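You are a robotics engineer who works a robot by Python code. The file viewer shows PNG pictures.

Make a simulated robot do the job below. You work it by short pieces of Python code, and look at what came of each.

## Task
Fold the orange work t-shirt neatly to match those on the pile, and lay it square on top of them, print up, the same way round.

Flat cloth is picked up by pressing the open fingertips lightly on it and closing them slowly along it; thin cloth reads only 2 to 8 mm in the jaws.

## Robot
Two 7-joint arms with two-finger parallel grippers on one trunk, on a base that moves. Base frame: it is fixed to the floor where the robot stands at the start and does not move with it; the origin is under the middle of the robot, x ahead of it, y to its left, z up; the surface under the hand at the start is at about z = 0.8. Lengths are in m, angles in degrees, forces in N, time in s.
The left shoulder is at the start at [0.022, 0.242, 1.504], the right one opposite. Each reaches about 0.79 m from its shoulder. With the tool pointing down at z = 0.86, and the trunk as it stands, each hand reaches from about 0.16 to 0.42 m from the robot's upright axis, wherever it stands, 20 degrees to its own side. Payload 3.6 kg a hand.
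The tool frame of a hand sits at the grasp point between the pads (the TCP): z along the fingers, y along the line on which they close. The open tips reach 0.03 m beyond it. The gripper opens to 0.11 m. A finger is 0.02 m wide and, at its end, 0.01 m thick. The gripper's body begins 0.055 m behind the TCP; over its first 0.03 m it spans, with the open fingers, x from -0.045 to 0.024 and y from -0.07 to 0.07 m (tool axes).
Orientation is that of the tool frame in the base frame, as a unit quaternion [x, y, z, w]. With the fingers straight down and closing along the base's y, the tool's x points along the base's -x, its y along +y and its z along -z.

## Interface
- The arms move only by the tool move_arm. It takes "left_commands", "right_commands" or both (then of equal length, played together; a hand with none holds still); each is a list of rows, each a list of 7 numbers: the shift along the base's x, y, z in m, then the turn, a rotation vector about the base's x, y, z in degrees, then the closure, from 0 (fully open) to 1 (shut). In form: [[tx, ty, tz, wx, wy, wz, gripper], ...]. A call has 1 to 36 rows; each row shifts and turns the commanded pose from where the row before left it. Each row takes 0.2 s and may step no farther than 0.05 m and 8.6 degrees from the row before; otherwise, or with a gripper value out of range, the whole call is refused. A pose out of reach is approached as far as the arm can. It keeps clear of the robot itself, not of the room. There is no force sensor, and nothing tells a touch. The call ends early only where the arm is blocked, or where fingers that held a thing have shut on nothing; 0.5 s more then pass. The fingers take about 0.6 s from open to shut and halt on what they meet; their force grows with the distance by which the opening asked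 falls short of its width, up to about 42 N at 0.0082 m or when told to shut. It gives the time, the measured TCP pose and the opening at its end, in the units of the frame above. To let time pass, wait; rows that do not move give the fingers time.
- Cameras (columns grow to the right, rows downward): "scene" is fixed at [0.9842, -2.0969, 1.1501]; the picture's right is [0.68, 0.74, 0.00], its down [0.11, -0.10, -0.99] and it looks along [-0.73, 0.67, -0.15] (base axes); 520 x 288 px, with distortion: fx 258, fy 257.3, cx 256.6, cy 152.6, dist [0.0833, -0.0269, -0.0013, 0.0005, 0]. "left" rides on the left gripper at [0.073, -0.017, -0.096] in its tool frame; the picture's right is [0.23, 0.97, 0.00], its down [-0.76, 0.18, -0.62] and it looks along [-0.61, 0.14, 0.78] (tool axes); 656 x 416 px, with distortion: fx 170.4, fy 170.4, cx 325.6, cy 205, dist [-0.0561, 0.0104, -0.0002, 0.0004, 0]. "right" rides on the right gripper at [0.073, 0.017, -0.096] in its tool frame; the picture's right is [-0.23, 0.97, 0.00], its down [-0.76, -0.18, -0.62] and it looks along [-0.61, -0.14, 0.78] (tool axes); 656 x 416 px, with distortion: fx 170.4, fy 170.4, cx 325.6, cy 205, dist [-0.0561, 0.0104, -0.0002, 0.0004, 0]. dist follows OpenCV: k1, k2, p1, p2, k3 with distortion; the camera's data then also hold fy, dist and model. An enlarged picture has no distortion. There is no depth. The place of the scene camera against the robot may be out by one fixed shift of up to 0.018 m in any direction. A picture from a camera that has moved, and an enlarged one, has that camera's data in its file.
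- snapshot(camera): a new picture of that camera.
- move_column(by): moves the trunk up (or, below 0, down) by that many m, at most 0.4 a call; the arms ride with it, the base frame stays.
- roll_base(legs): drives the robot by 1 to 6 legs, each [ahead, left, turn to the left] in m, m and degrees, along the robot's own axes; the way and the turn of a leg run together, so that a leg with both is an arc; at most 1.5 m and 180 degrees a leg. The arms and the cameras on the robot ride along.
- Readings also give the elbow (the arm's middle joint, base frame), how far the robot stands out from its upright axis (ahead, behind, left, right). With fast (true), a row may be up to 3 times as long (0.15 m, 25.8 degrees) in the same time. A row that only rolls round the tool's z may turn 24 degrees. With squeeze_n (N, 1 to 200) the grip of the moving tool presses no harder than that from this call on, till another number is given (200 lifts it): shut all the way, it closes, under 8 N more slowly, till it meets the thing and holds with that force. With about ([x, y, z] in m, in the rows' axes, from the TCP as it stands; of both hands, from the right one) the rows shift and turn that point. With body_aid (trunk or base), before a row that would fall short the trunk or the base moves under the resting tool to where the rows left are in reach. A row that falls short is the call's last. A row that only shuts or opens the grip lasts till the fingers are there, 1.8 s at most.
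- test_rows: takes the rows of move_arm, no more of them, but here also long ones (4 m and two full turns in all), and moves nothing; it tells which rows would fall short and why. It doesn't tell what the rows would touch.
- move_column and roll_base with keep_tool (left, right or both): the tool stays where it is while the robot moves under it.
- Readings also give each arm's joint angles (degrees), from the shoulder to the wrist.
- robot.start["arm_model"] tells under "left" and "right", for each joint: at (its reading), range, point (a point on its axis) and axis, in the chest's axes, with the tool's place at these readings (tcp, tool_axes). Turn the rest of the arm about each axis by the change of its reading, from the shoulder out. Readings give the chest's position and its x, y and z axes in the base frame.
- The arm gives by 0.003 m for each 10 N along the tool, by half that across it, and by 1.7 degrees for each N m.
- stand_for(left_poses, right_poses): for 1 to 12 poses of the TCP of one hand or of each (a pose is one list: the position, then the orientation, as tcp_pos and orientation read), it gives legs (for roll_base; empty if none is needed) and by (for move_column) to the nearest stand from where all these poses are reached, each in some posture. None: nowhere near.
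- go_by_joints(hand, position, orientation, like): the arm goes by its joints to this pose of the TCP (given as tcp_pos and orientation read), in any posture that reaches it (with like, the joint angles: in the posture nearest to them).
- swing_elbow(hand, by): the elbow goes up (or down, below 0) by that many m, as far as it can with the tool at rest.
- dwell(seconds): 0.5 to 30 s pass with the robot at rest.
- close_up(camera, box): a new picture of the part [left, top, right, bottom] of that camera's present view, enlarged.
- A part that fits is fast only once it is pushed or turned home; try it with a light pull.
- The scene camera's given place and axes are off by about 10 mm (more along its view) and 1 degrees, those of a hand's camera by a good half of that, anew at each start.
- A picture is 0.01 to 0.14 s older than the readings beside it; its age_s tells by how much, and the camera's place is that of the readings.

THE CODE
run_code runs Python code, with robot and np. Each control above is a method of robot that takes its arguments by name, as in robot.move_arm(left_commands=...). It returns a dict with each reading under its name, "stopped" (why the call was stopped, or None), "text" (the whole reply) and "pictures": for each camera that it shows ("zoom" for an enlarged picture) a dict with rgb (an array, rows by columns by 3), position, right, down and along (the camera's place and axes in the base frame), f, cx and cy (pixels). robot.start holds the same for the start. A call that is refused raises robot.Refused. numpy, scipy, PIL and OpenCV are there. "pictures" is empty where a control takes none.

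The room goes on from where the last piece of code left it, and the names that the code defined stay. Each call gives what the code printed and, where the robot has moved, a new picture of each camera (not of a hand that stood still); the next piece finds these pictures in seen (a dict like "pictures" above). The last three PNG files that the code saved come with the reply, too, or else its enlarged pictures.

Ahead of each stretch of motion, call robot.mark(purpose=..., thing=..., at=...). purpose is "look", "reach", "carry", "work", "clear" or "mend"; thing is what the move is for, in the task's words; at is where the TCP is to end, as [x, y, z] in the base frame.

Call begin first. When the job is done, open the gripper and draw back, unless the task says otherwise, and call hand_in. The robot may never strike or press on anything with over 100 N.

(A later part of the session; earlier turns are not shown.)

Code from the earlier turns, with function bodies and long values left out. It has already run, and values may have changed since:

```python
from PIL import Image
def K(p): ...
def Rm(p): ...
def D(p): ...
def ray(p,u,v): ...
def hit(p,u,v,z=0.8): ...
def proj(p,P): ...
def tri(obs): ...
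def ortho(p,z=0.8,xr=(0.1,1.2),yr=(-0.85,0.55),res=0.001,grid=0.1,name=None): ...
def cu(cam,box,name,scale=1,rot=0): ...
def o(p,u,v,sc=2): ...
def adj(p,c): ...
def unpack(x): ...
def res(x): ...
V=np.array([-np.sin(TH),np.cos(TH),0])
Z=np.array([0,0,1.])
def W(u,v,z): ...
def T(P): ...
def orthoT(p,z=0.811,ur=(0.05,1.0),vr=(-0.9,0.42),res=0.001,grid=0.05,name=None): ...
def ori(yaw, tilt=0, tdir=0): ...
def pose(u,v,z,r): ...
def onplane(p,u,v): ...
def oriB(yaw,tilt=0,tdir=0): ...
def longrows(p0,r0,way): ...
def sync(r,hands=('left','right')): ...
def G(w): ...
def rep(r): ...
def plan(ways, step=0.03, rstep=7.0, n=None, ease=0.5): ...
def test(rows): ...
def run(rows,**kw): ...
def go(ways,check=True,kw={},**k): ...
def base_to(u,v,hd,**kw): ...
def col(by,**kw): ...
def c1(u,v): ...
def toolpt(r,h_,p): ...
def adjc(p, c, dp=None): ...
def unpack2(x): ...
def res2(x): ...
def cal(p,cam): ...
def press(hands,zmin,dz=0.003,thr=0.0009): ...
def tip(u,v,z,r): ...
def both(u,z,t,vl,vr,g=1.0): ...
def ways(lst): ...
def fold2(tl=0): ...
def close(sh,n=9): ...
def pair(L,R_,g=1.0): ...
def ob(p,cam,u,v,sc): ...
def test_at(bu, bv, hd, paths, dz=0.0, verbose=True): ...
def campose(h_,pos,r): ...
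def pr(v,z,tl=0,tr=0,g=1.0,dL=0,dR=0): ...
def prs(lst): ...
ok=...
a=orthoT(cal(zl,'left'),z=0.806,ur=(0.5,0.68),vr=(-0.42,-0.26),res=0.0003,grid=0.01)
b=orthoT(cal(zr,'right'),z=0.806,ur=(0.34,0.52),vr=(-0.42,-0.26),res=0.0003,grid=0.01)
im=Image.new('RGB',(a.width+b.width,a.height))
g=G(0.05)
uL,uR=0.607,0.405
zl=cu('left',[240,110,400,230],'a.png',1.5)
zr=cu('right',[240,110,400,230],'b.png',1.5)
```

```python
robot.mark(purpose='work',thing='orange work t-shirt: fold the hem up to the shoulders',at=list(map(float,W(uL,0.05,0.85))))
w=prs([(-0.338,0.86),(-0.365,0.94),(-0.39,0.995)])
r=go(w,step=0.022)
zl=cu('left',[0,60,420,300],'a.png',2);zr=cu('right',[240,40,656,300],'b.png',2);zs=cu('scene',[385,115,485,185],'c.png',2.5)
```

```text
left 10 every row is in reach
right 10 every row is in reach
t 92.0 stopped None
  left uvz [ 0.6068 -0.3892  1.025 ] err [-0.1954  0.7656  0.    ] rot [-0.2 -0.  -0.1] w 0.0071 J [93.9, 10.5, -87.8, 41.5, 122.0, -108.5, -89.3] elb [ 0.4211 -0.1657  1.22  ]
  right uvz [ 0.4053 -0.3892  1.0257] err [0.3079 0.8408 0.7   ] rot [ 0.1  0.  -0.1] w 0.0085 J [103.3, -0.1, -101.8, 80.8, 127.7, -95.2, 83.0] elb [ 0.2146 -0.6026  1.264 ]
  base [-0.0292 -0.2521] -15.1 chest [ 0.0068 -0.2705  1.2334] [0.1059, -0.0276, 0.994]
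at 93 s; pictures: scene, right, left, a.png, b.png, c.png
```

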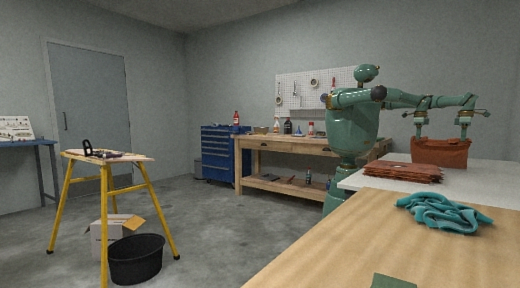

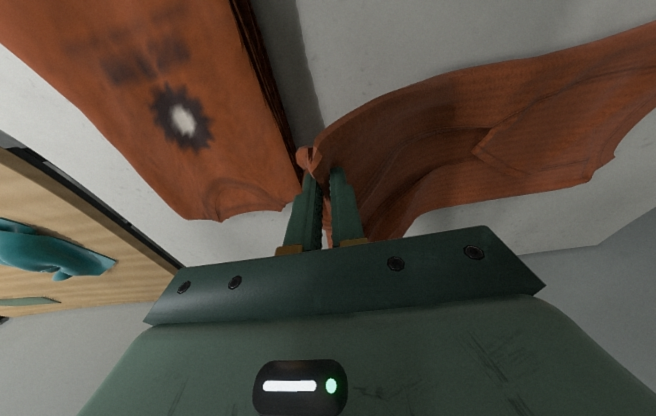

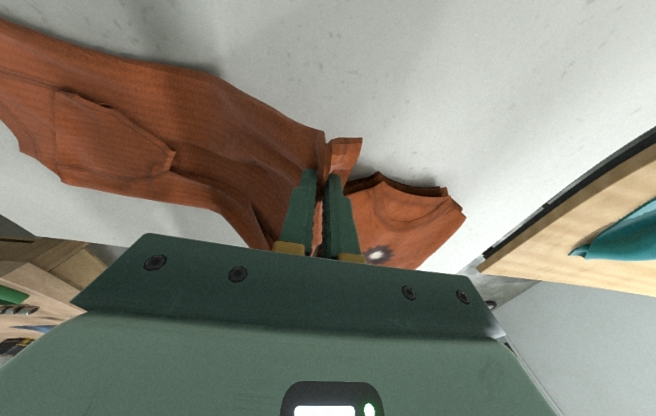

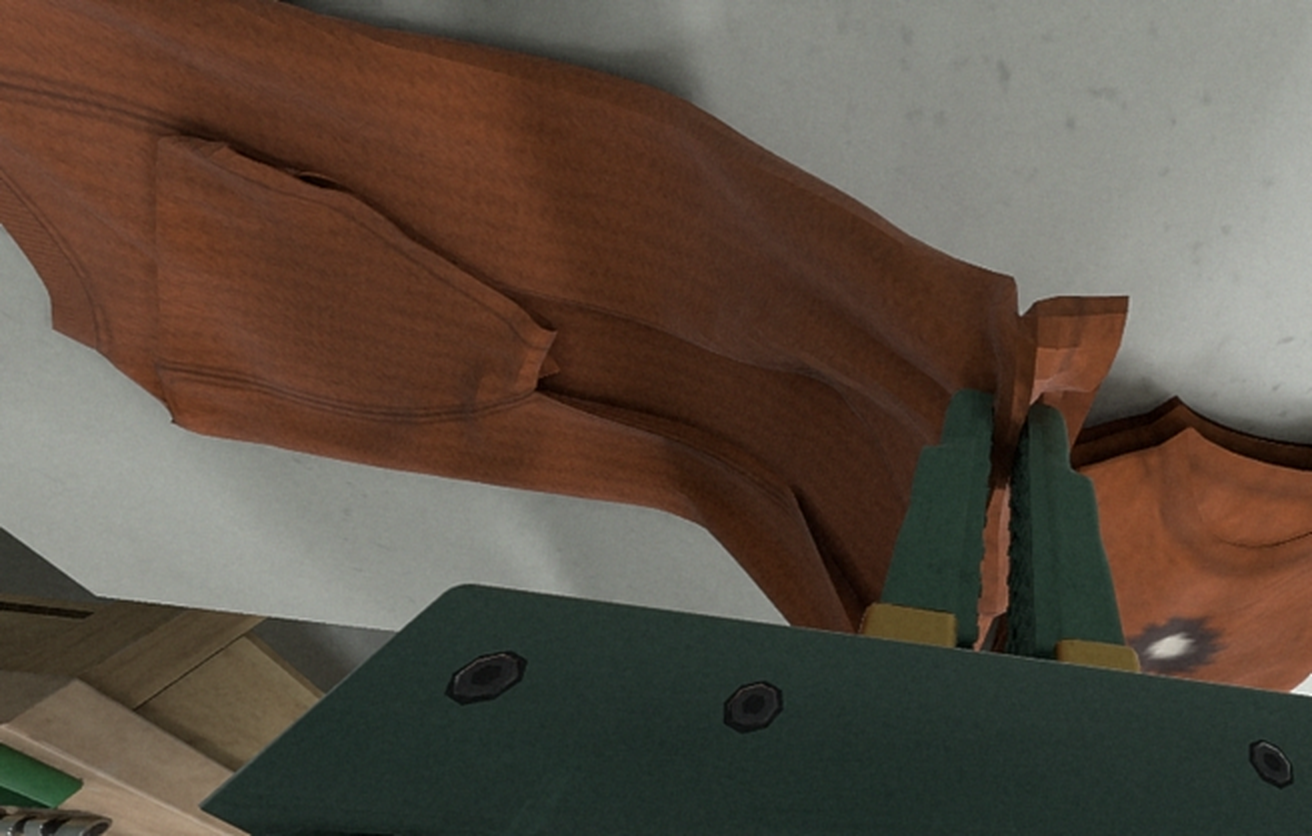

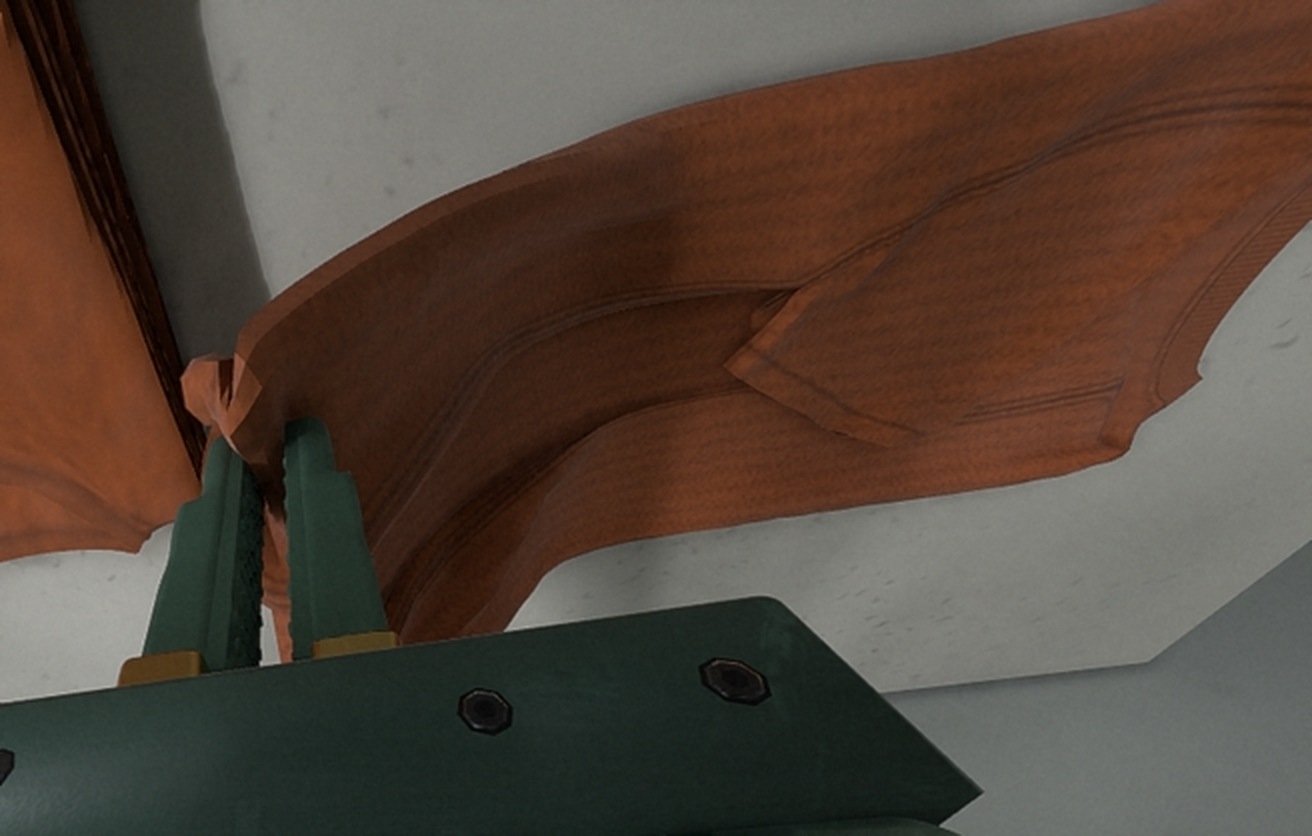

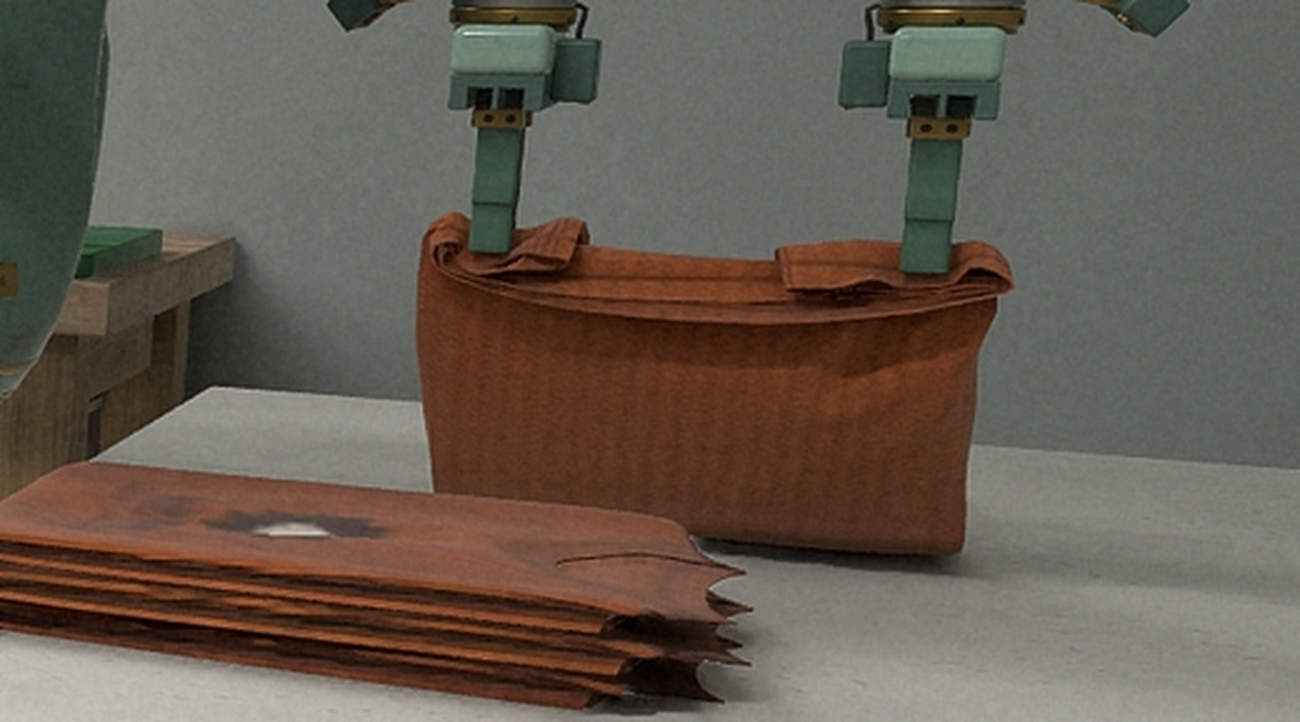

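```python
X,e=tri([ob(zl,'left',53,328,2),ob(zl,'left',53,328,2)]) if False else (None,None)
print('near collar tip',T(hit(*ob(zl,'left',53,328,2),0.803)),'near shoulder',T(hit(*ob(zl,'left',173,422,2),0.812)))
print('far collar tip',T(hit(*ob(zr,'right',1202,378,2),0.803)),'far shoulder',T(hit(*ob(zr,'right',1125,455,2),0.812)))
X,e=tri([ob(zl,'left',556,333,2),ob(zr,'right',725,366,2)]);print('sleeve low',T(X),e)
```

```text
near collar tip [0.4396 0.1678 0.803 ] near shoulder [0.3857 0.1339 0.812 ]
far collar tip [0.5876 0.1708 0.803 ] far shoulder [0.6348 0.1518 0.812 ]
sleeve low [ 0.5074 -0.1336  0.8122] [0.0005, 0.0005]
at 93 s; pictures: none, as the robot has not moved
```

```python
for tl,tr in[(0,0),(10,10),(15,15),(20,20),(25,25)]:
    ok=test_at(-0.029,0.033,-25.5,prs([(-0.105,0.995),(-0.02,0.92,tl/2,tr/2),(0.067,0.82,tl,tr),(0.125,0.822,tl+5,tr+5)]))
    if ok:break
print(tl,tr,ok)
```

```text
(-0.029, 0.033, -25.5) right hand would fall short: row 3, 4 (row 3: joint 2 at its end (1 is at the shoulder); short by 0.055 m and 0.0 degrees; no clear posture reaches the last pose from here; it does with the base 0.071 m ahead and 0.071 to the left; it does with the tool turned by [25.0, -17.0, -2.0] degrees about the base axes)
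(-0.029, 0.033, -25.5) right hand would fall short: row 3, 4 (row 3: joint 2 at its end (1 is at the shoulder); short by 0.011 m and 0.0 degrees; no clear posture reaches the last pose from here; it does with the base 0.071 m ahead and 0.071 to the left; it does with the tool turned by [12.0, -8.0, -3.0] degrees about the base axes)
(-0.029, 0.033, -25.5) right hand would fall short: row 4 (row 4: joint 2 at its end (1 is at the shoulder); short by 0.043 m and 4.0 degrees; no clear posture reaches the last pose from here; it does with the base 0.071 m ahead and 0.071 to the left; it does with the tool turned by [12.0, -8.0, -4.0] degrees about the base axes)
(-0.029, 0.033, -25.5) right hand would fall short: row 4 (row 4: joint 2 at its end (1 is at the shoulder); short by 0.021 m and 2.0 degrees)
(-0.029, 0.033, -25.5) every row is in reach
25 25 True
at 93 s; pictures: scene
```

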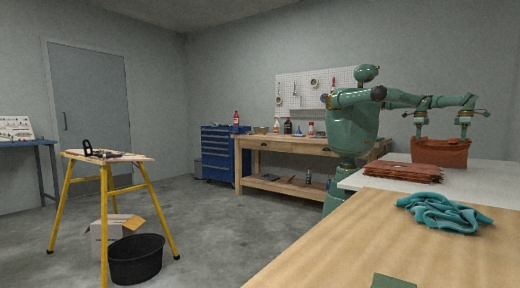

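```python
r=base_to(-0.029,0.028,-25.5)
cu('right',[200,40,656,300],'b.png',1.5);cu('left',[0,60,460,300],'a.png',1.5);cu('scene',[385,115,485,185],'c.png',2.5)
```

```text
t 95.3 stopped None
  left uvz [ 0.6045 -0.1095  1.0249] err [0. 0. 0.] rot [0. 0. 0.] w 0.0071 J [93.9, 10.5, -87.8, 41.5, 122.0, -108.5, -89.4] elb [0.4183 0.1133 1.22  ]
  right uvz [ 0.4026 -0.1088  1.0258] err [0. 0. 0.] rot [0. 0. 0.] w 0.0085 J [103.3, -0.1, -101.8, 80.8, 127.7, -95.2, 83.0] elb [ 0.2129 -0.3239  1.2641]
  base [-0.032   0.0223] -14.5 chest [0.0045 0.0095 1.2331] [0.1058, -0.027, 0.994]
at 96 s; pictures: scene, right, left, b.png, a.png, c.png
```

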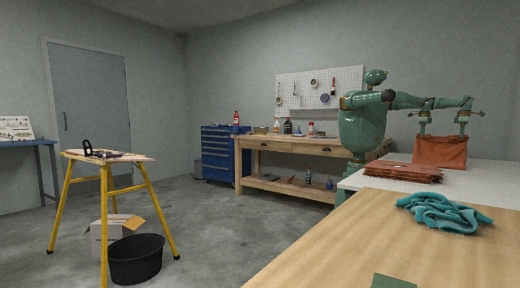

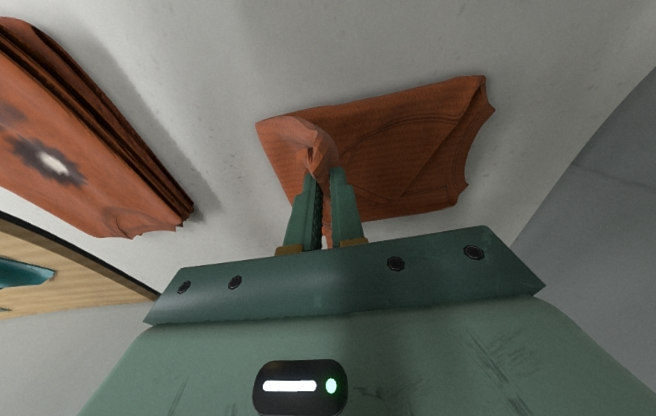

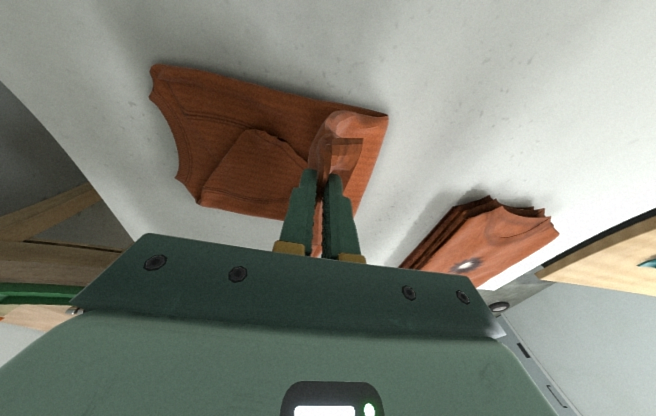

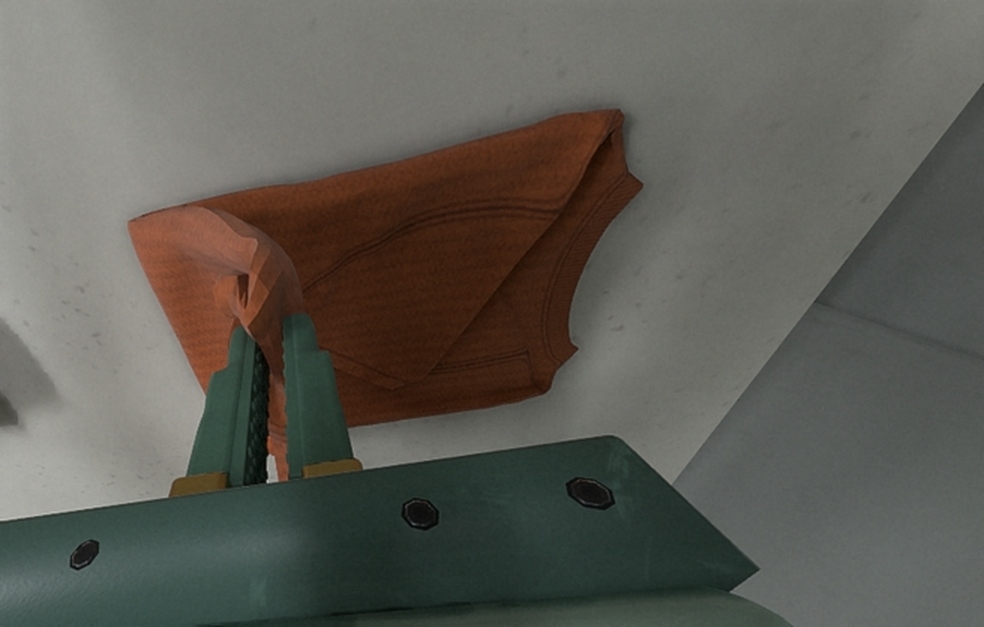

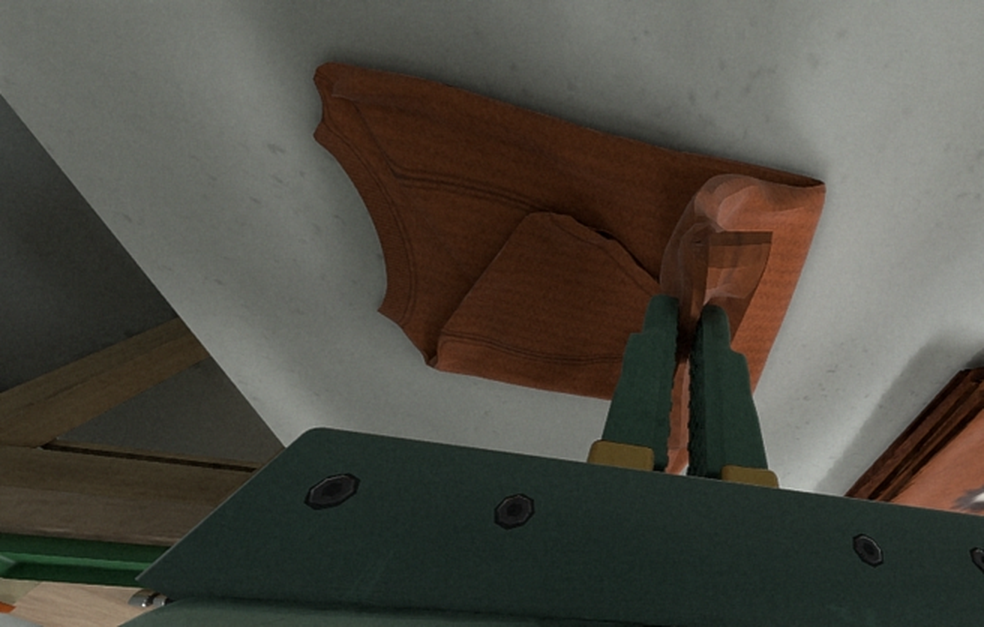

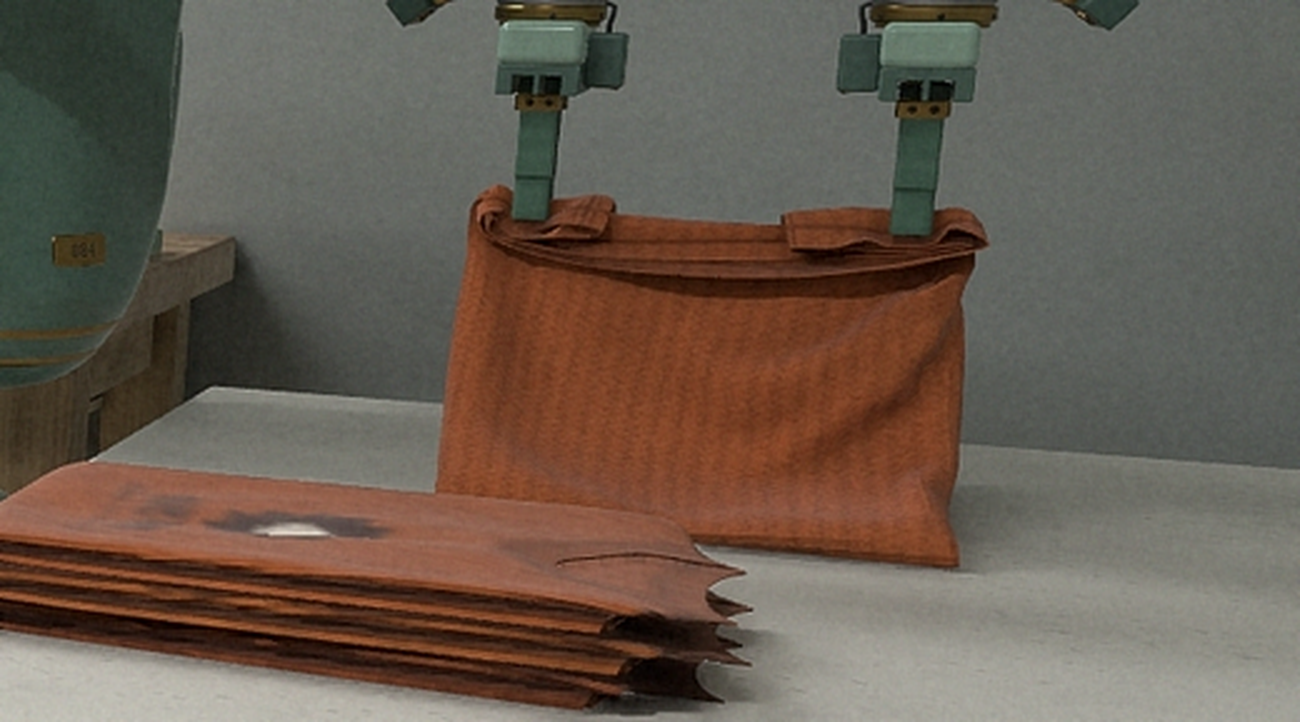

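```python
P9=dict(seen)
a=orthoT(cal(P9['left'],'left'),z=0.806,ur=(0.32,0.70),vr=(-0.28,0.22),res=0.0007);b=orthoT(cal(P9['right'],'right'),z=0.806,ur=(0.32,0.70),vr=(-0.28,0.22),res=0.0007)
im=Image.new('RGB',(a.width+b.width,a.height));im.paste(a,(0,0));im.paste(b,(a.width,0));im.save('c.png')
```

```text
at 96 s; pictures: c.png
```

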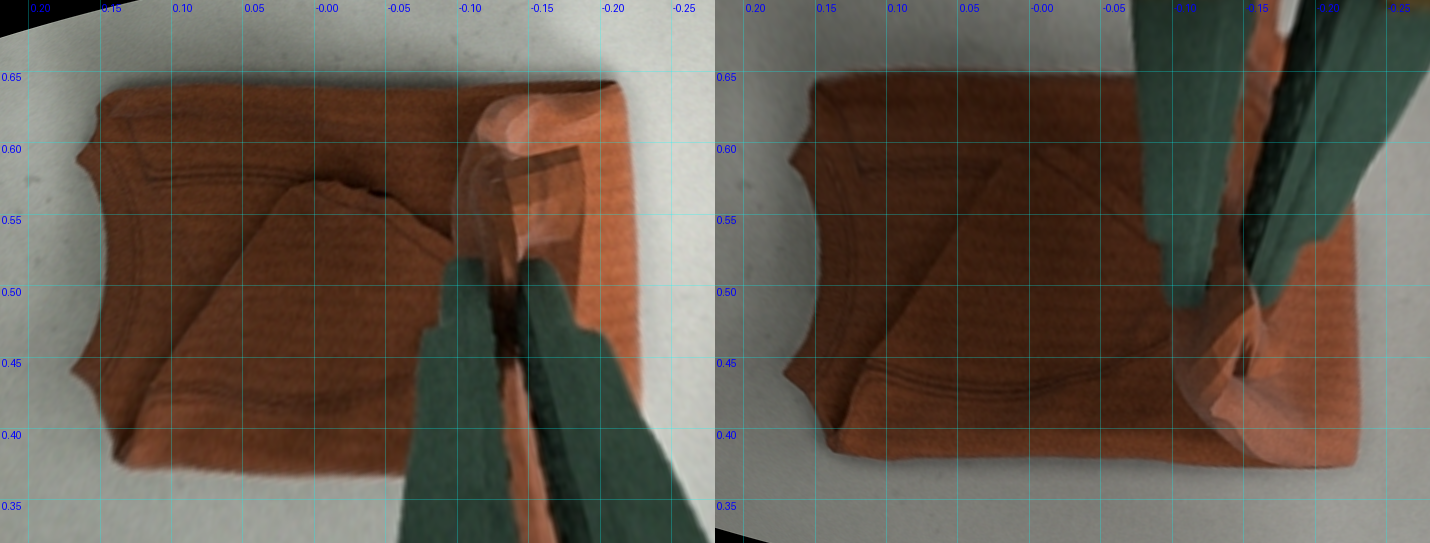

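```python
uL,uR=0.608,0.407
for tr in (15,18,22,26):
    w=prs([(-0.015,0.92,5,tr/2),(0.04,0.862,8,tr*.8),(0.064,0.823,10,tr)])
    rows=plan(w,step=0.02)
    if test(rows):break
print(tr)
r=run(rows)
zr=cu('right',[100,40,560,300],'b.png',1.5);zl=cu('left',[100,40,560,300],'a.png',1.5)
```

```text
left 13 every row is in reach
right 13 every row is in reach
15
t 98.8 stopped None
  left uvz [0.6079 0.0582 0.8531] err [-0.1034 -0.5711  0.5558] rot [ 0.   0.1 -0.1] w 0.0071 J [77.6, 30.4, -93.1, 57.3, 105.4, -94.6, -96.6] elb [0.4239 0.2263 1.138 ]
  right uvz [0.4066 0.0557 0.8527] err [-0.3629 -0.526   0.7222] rot [0. 0. 0.] w 0.0082 J [74.6, -23.3, -103.3, 48.9, 108.5, -73.6, 67.9] elb [ 0.2122 -0.1903  1.123 ]
  base [-0.032   0.0223] -14.5 chest [0.0045 0.0087 1.2326] [0.1063, -0.0279, 0.9939]
at 99 s; pictures: scene, right, left, b.png, a.png
```

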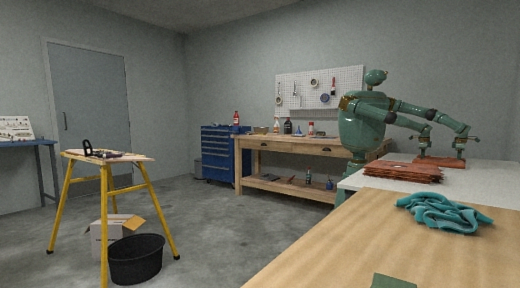

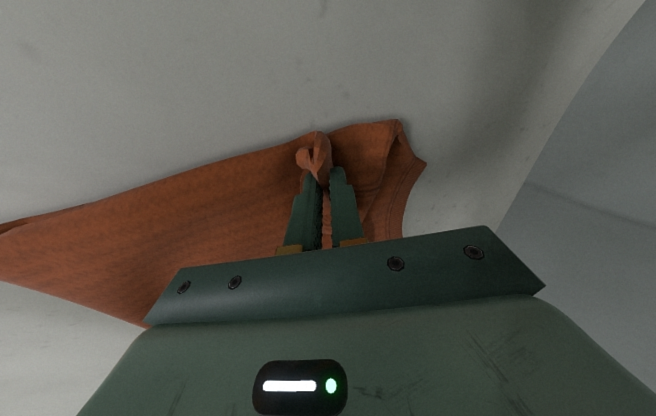

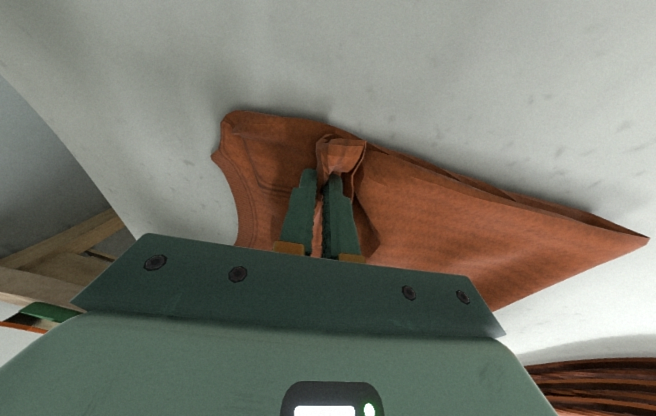

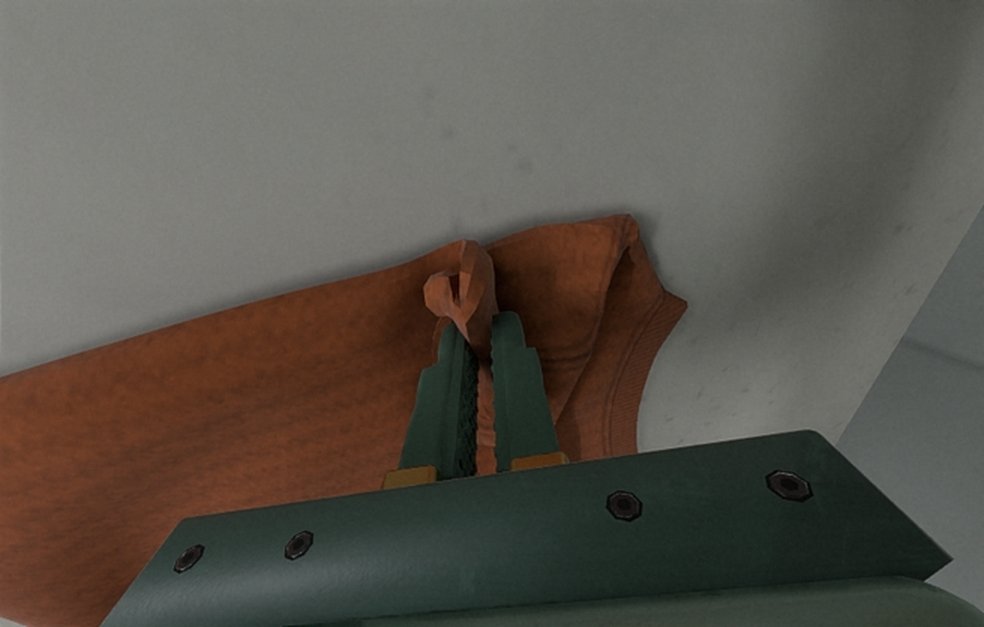

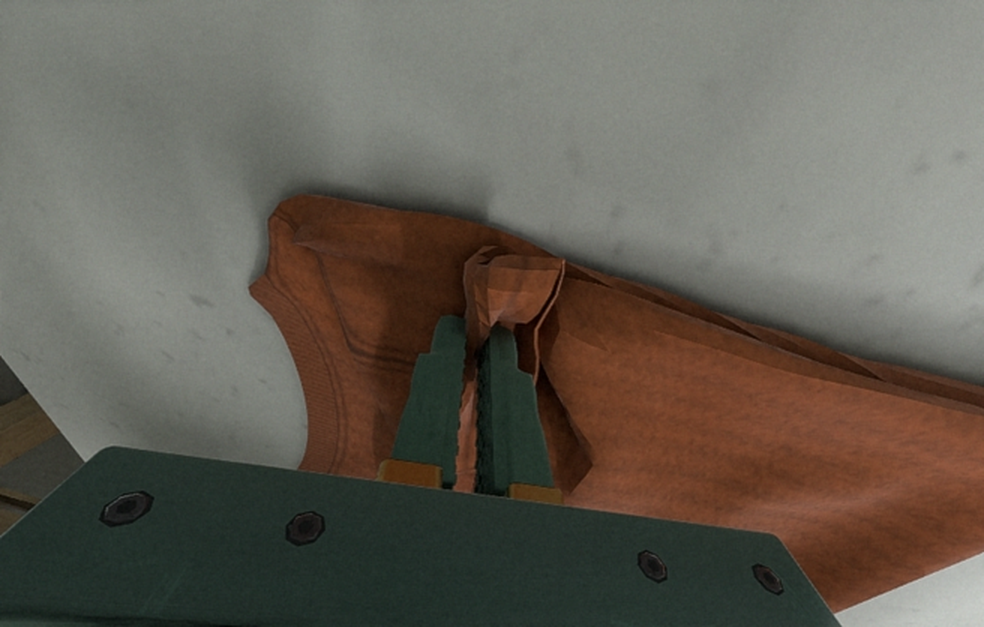

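```python
robot.mark(purpose='clear',thing='orange work t-shirt, hem',at=list(map(float,W(uL,0.075,0.86))))
g=G(0.06)
w=prs([(0.072,0.831,10,19,g)]);rows=plan(w,n=5,ease=0)
if test(rows): r=run(rows)
zr=cu('right',[180,70,480,270],'b.png',1.5);zl=cu('left',[180,70,480,270],'a.png',1.5);cu('scene',[395,145,475,185],'c.png',2.5)
```

```text
left 5 every row is in reach
right 5 every row is in reach
t 100.4 stopped None
  left uvz [0.6081 0.0671 0.8605] err [ 0.1081  0.3371 -0.0442] rot [ 0.   0.3 -0.2] w 0.0602 J [78.2, 32.5, -92.9, 59.8, 105.9, -95.5, -96.0] elb [0.4247 0.2372 1.1431]
  right uvz [0.4075 0.0613 0.8599] err [ 0.4513 -0.9794  0.5344] rot [ 0.2  0.  -0. ] w 0.0602 J [74.2, -21.5, -101.1, 51.2, 108.7, -71.5, 66.1] elb [ 0.2124 -0.1995  1.1202]
  base [-0.032   0.0223] -14.5 chest [0.0046 0.0089 1.2325] [0.1065, -0.0277, 0.9939]
at 101 s; pictures: scene, right, left, b.png, a.png, c.png
```

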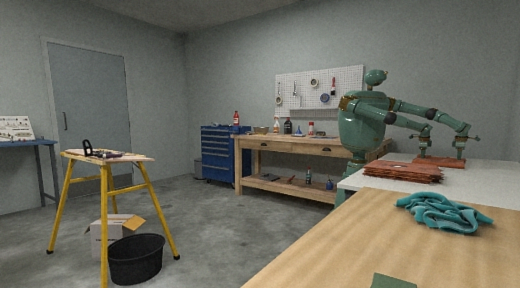

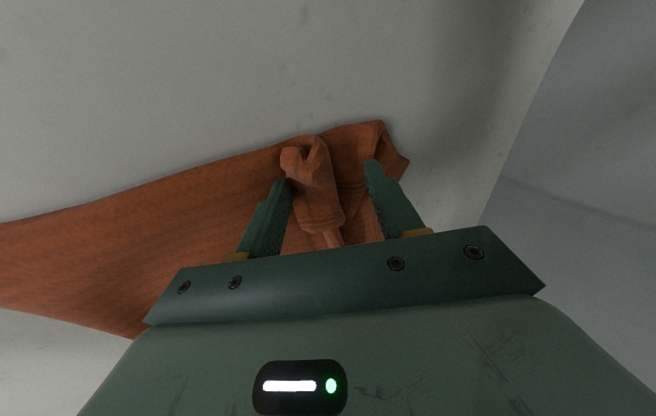

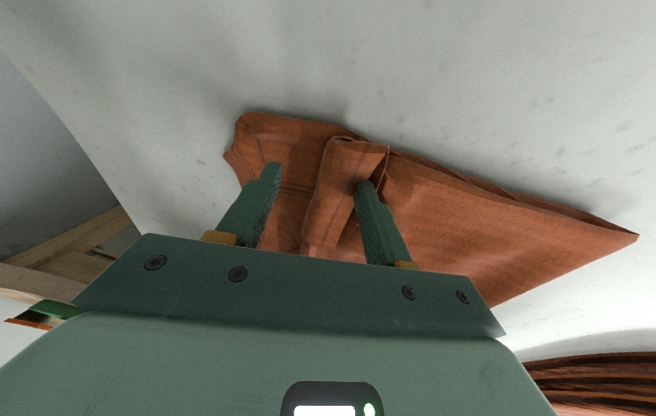

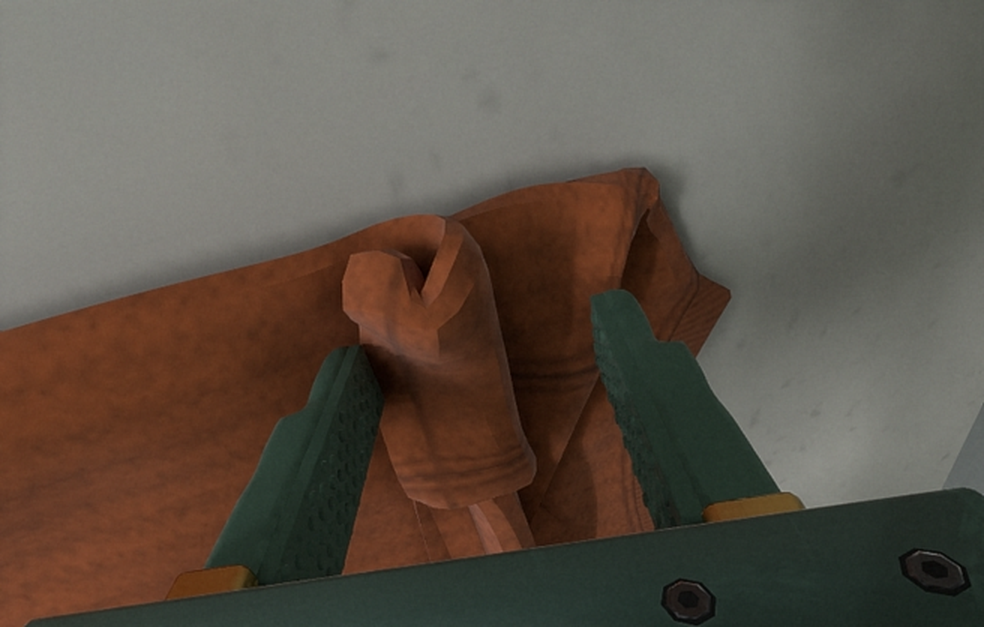

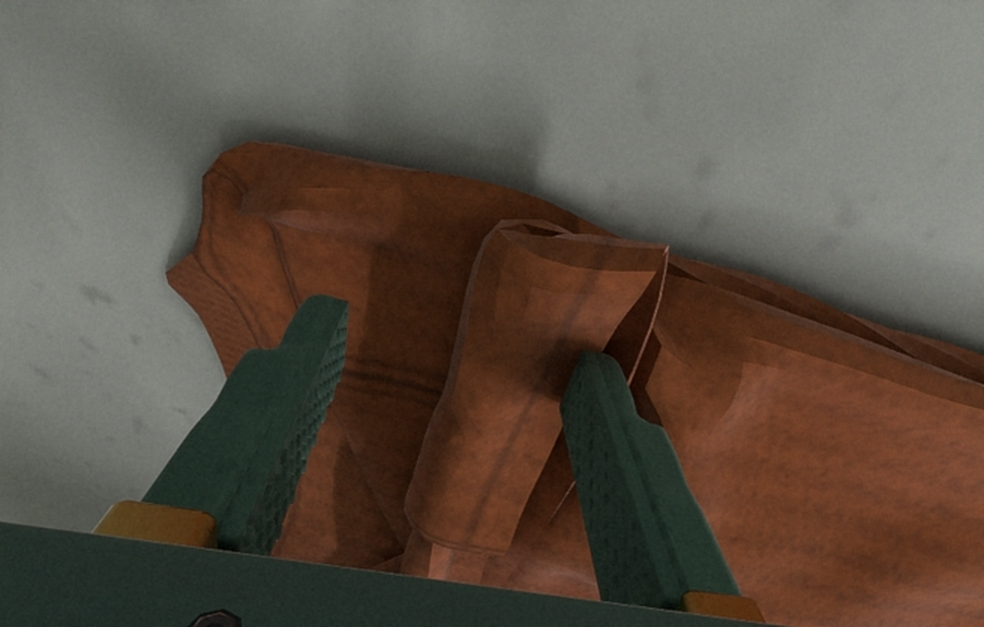

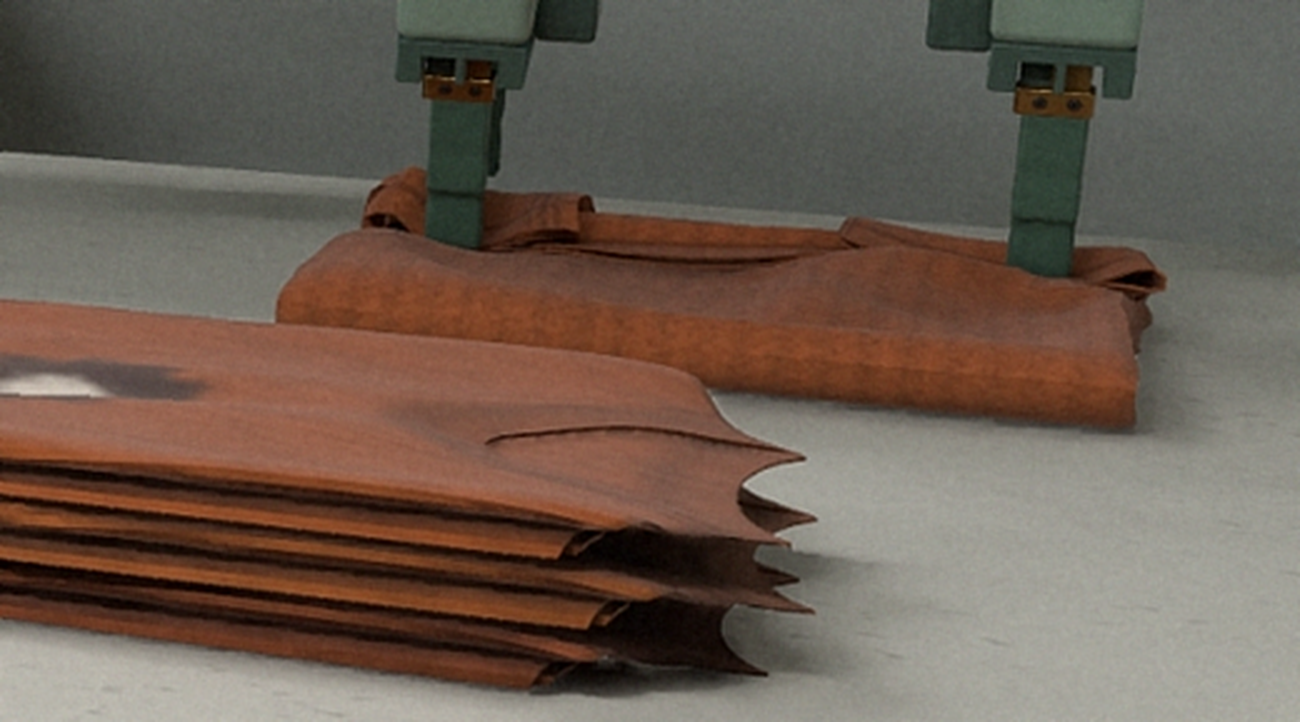

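```python
def fing(h_,u,v,z,t,w=0.06):
    r_=ori(-180 if h_=='left' else 0,t,90);c=W(u,v,z)+(w/2+0.003)*(np.cos(np.radians(t))*V+np.sin(np.radians(t))*Z)
    return (c-r_.apply([0,0,0.03]),r_,G(w))
robot.mark(purpose='work',thing='orange work t-shirt: smooth the hem flat',at=list(map(float,W(uL,0.135,0.86))))
for te in (36,42,48):
    w={'left':[fing('left',uL,0.026,0.831,14),fing('left',uL,0.014,0.820,18),fing('left',uL,0.06,0.819,22),fing('left',uL,0.112,0.820,25)],
       'right':[fing('right',uR,0.034,0.824,21),fing('right',uR,0.028,0.820,24),fing('right',uR,0.065,0.820,30),fing('right',uR,0.112,0.822,te)]}
    rows=plan(w,step=0.011,ease=0.3);ok=test(rows)
    if ok:break
if ok:
    r=run(rows)
    zr=cu('right',[100,50,480,270],'b.png',1.5);zl=cu('left',[180,50,560,270],'a.png',1.5);cu('scene',[395,145,475,185],'c.png',2.5)
```

```text
left 12 every row is in reach
right 12 right hand would fall short: row 12 (row 12: joint 2 at its end (1 is at the shoulder); short by 0.004 m and 0.0 degrees; the last pose is in reach with the trunk moved by -0.05 m; with body_aid the robot looks for a place from which the rows are in reach)
left 12 every row is in reach
right 12 every row is in reach
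t 103.4 stopped None
  left uvz [0.6076 0.1285 0.8615] err [-0.416  -0.6986  0.3644] rot [ 0.  -0.  -0.3] w 0.0602 J [80.0, 33.6, -100.2, 60.1, 106.1, -105.6, -90.2] elb [0.4259 0.2431 1.149 ]
  right uvz [0.4069 0.1165 0.8662] err [-0.0921  0.0087 -0.1757] rot [-0.1  0.1 -0. ] w 0.0602 J [64.4, -21.2, -90.7, 46.2, 113.4, -60.1, 45.3] elb [ 0.1944 -0.1921  1.0832]
  base [-0.032   0.0223] -14.5 chest [0.0042 0.0092 1.2334] [0.1058, -0.0275, 0.994]
at 104 s; pictures: scene, right, left, b.png, a.png, c.png
```

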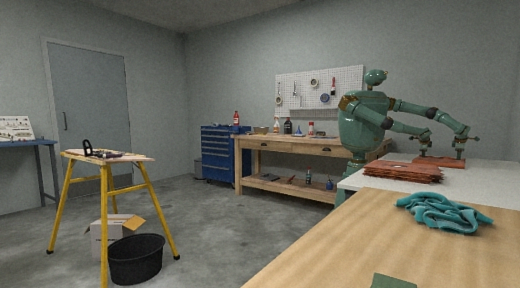

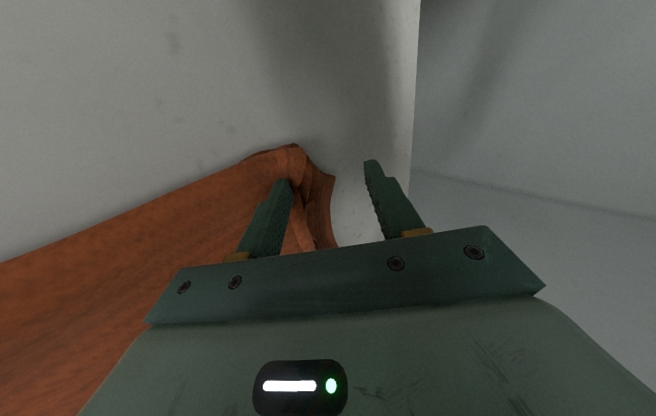

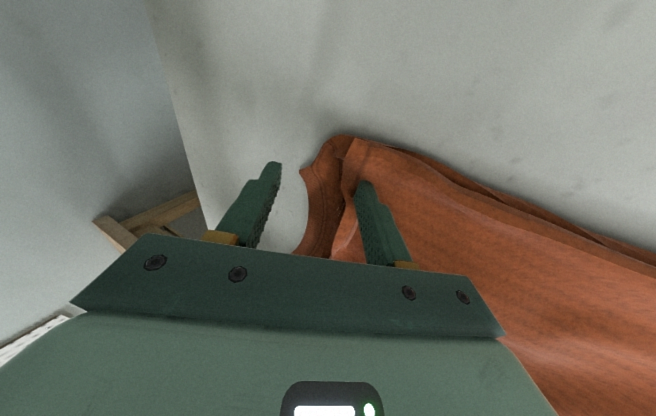

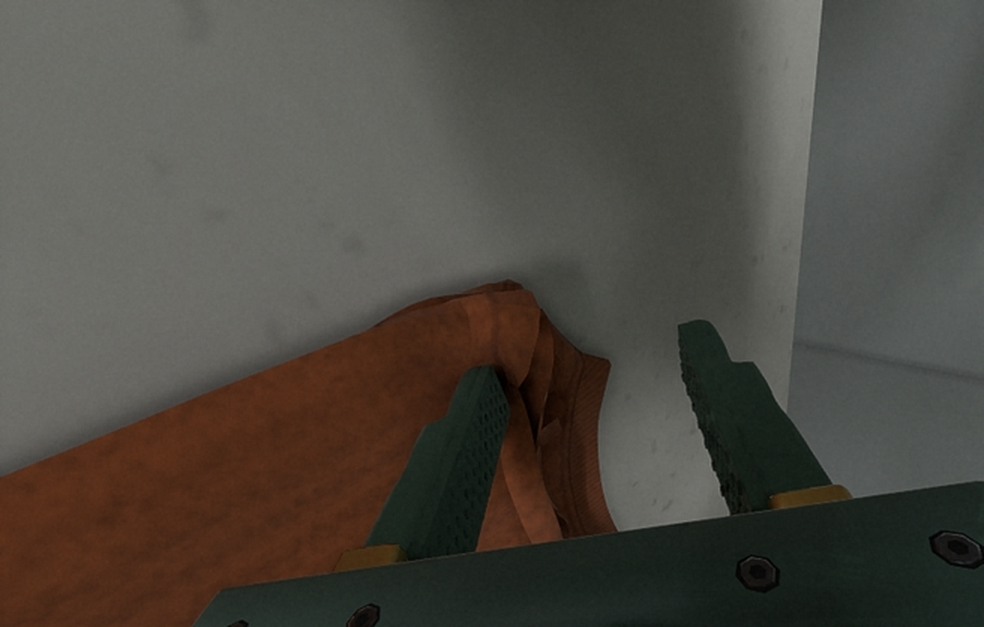

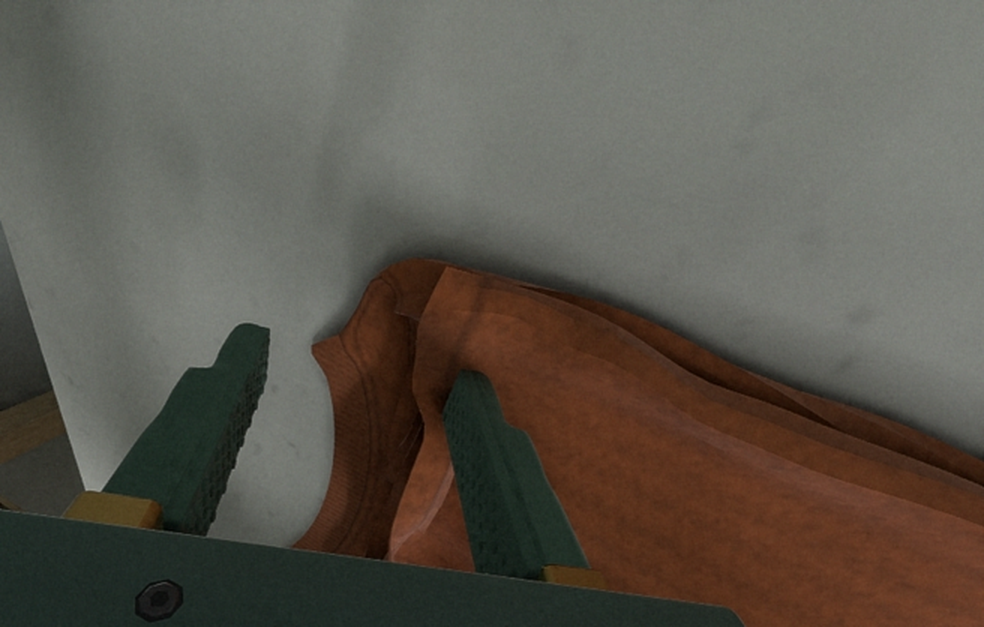

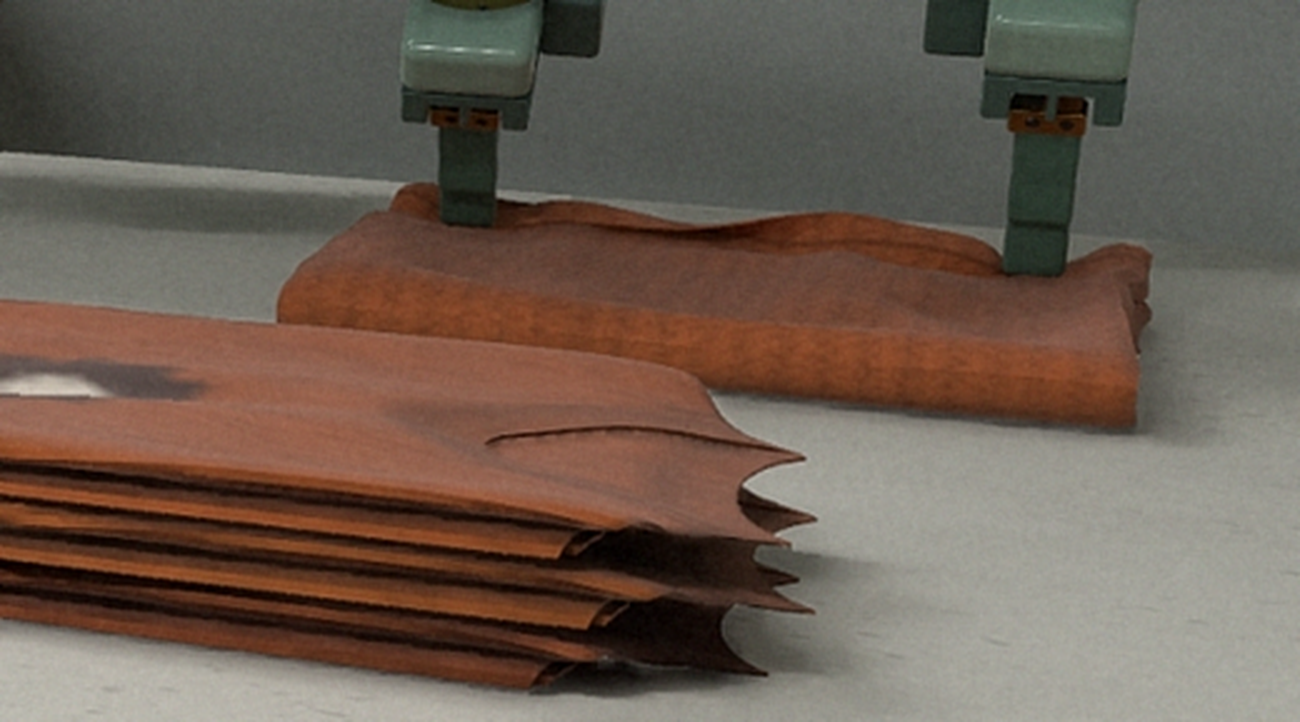

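```python
robot.mark(purpose='reach',thing='folded orange t-shirt, corners of its folded end',at=list(map(float,W(uL,-0.165,0.84))))
g=G(0.06)
w=prs([(0.135,0.885,22,40,g),(0.06,0.96,16,22,g),(0.0,0.98,12,12,g)])
rows=plan(w,step=0.03)
if test(rows):
    r=run(rows)
    zr=cu('right',[130,40,560,300],'b.png',1.5);zl=cu('left',[100,40,530,300],'a.png',1.5)
    a=orthoT(cal(zl,'left'),z=0.818,ur=(0.32,0.70),vr=(-0.26,0.22),res=0.0007);b=orthoT(cal(zr,'right'),z=0.818,ur=(0.32,0.70),vr=(-0.26,0.22),res=0.0007)
    im=Image.new('RGB',(a.width+b.width,a.height));im.paste(a,(0,0));im.paste(b,(a.width,0));im.save('c.png')
```

```text
left 8 every row is in reach
right 8 every row is in reach
t 106.0 stopped None
  left uvz [ 0.6082 -0.0063  1.0089] err [ 0.1562 -0.0498 -0.4444] rot [-0.1 -0.1 -0.1] w 0.0602 J [94.0, 24.2, -93.2, 58.3, 123.9, -117.7, -81.4] elb [0.4358 0.1864 1.2177]
  right uvz [ 0.4072 -0.0063  1.0093] err [ 0.1512 -0.0648 -0.0444] rot [ 0.2 -0.  -0.1] w 0.0602 J [96.5, -9.8, -97.3, 73.0, 124.3, -86.4, 81.5] elb [ 0.2277 -0.2725  1.229 ]
  base [-0.032   0.0224] -14.5 chest [0.0044 0.0094 1.2336] [0.1059, -0.0273, 0.994]
at 106 s; pictures: scene, right, left, b.png, a.png, c.png
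```

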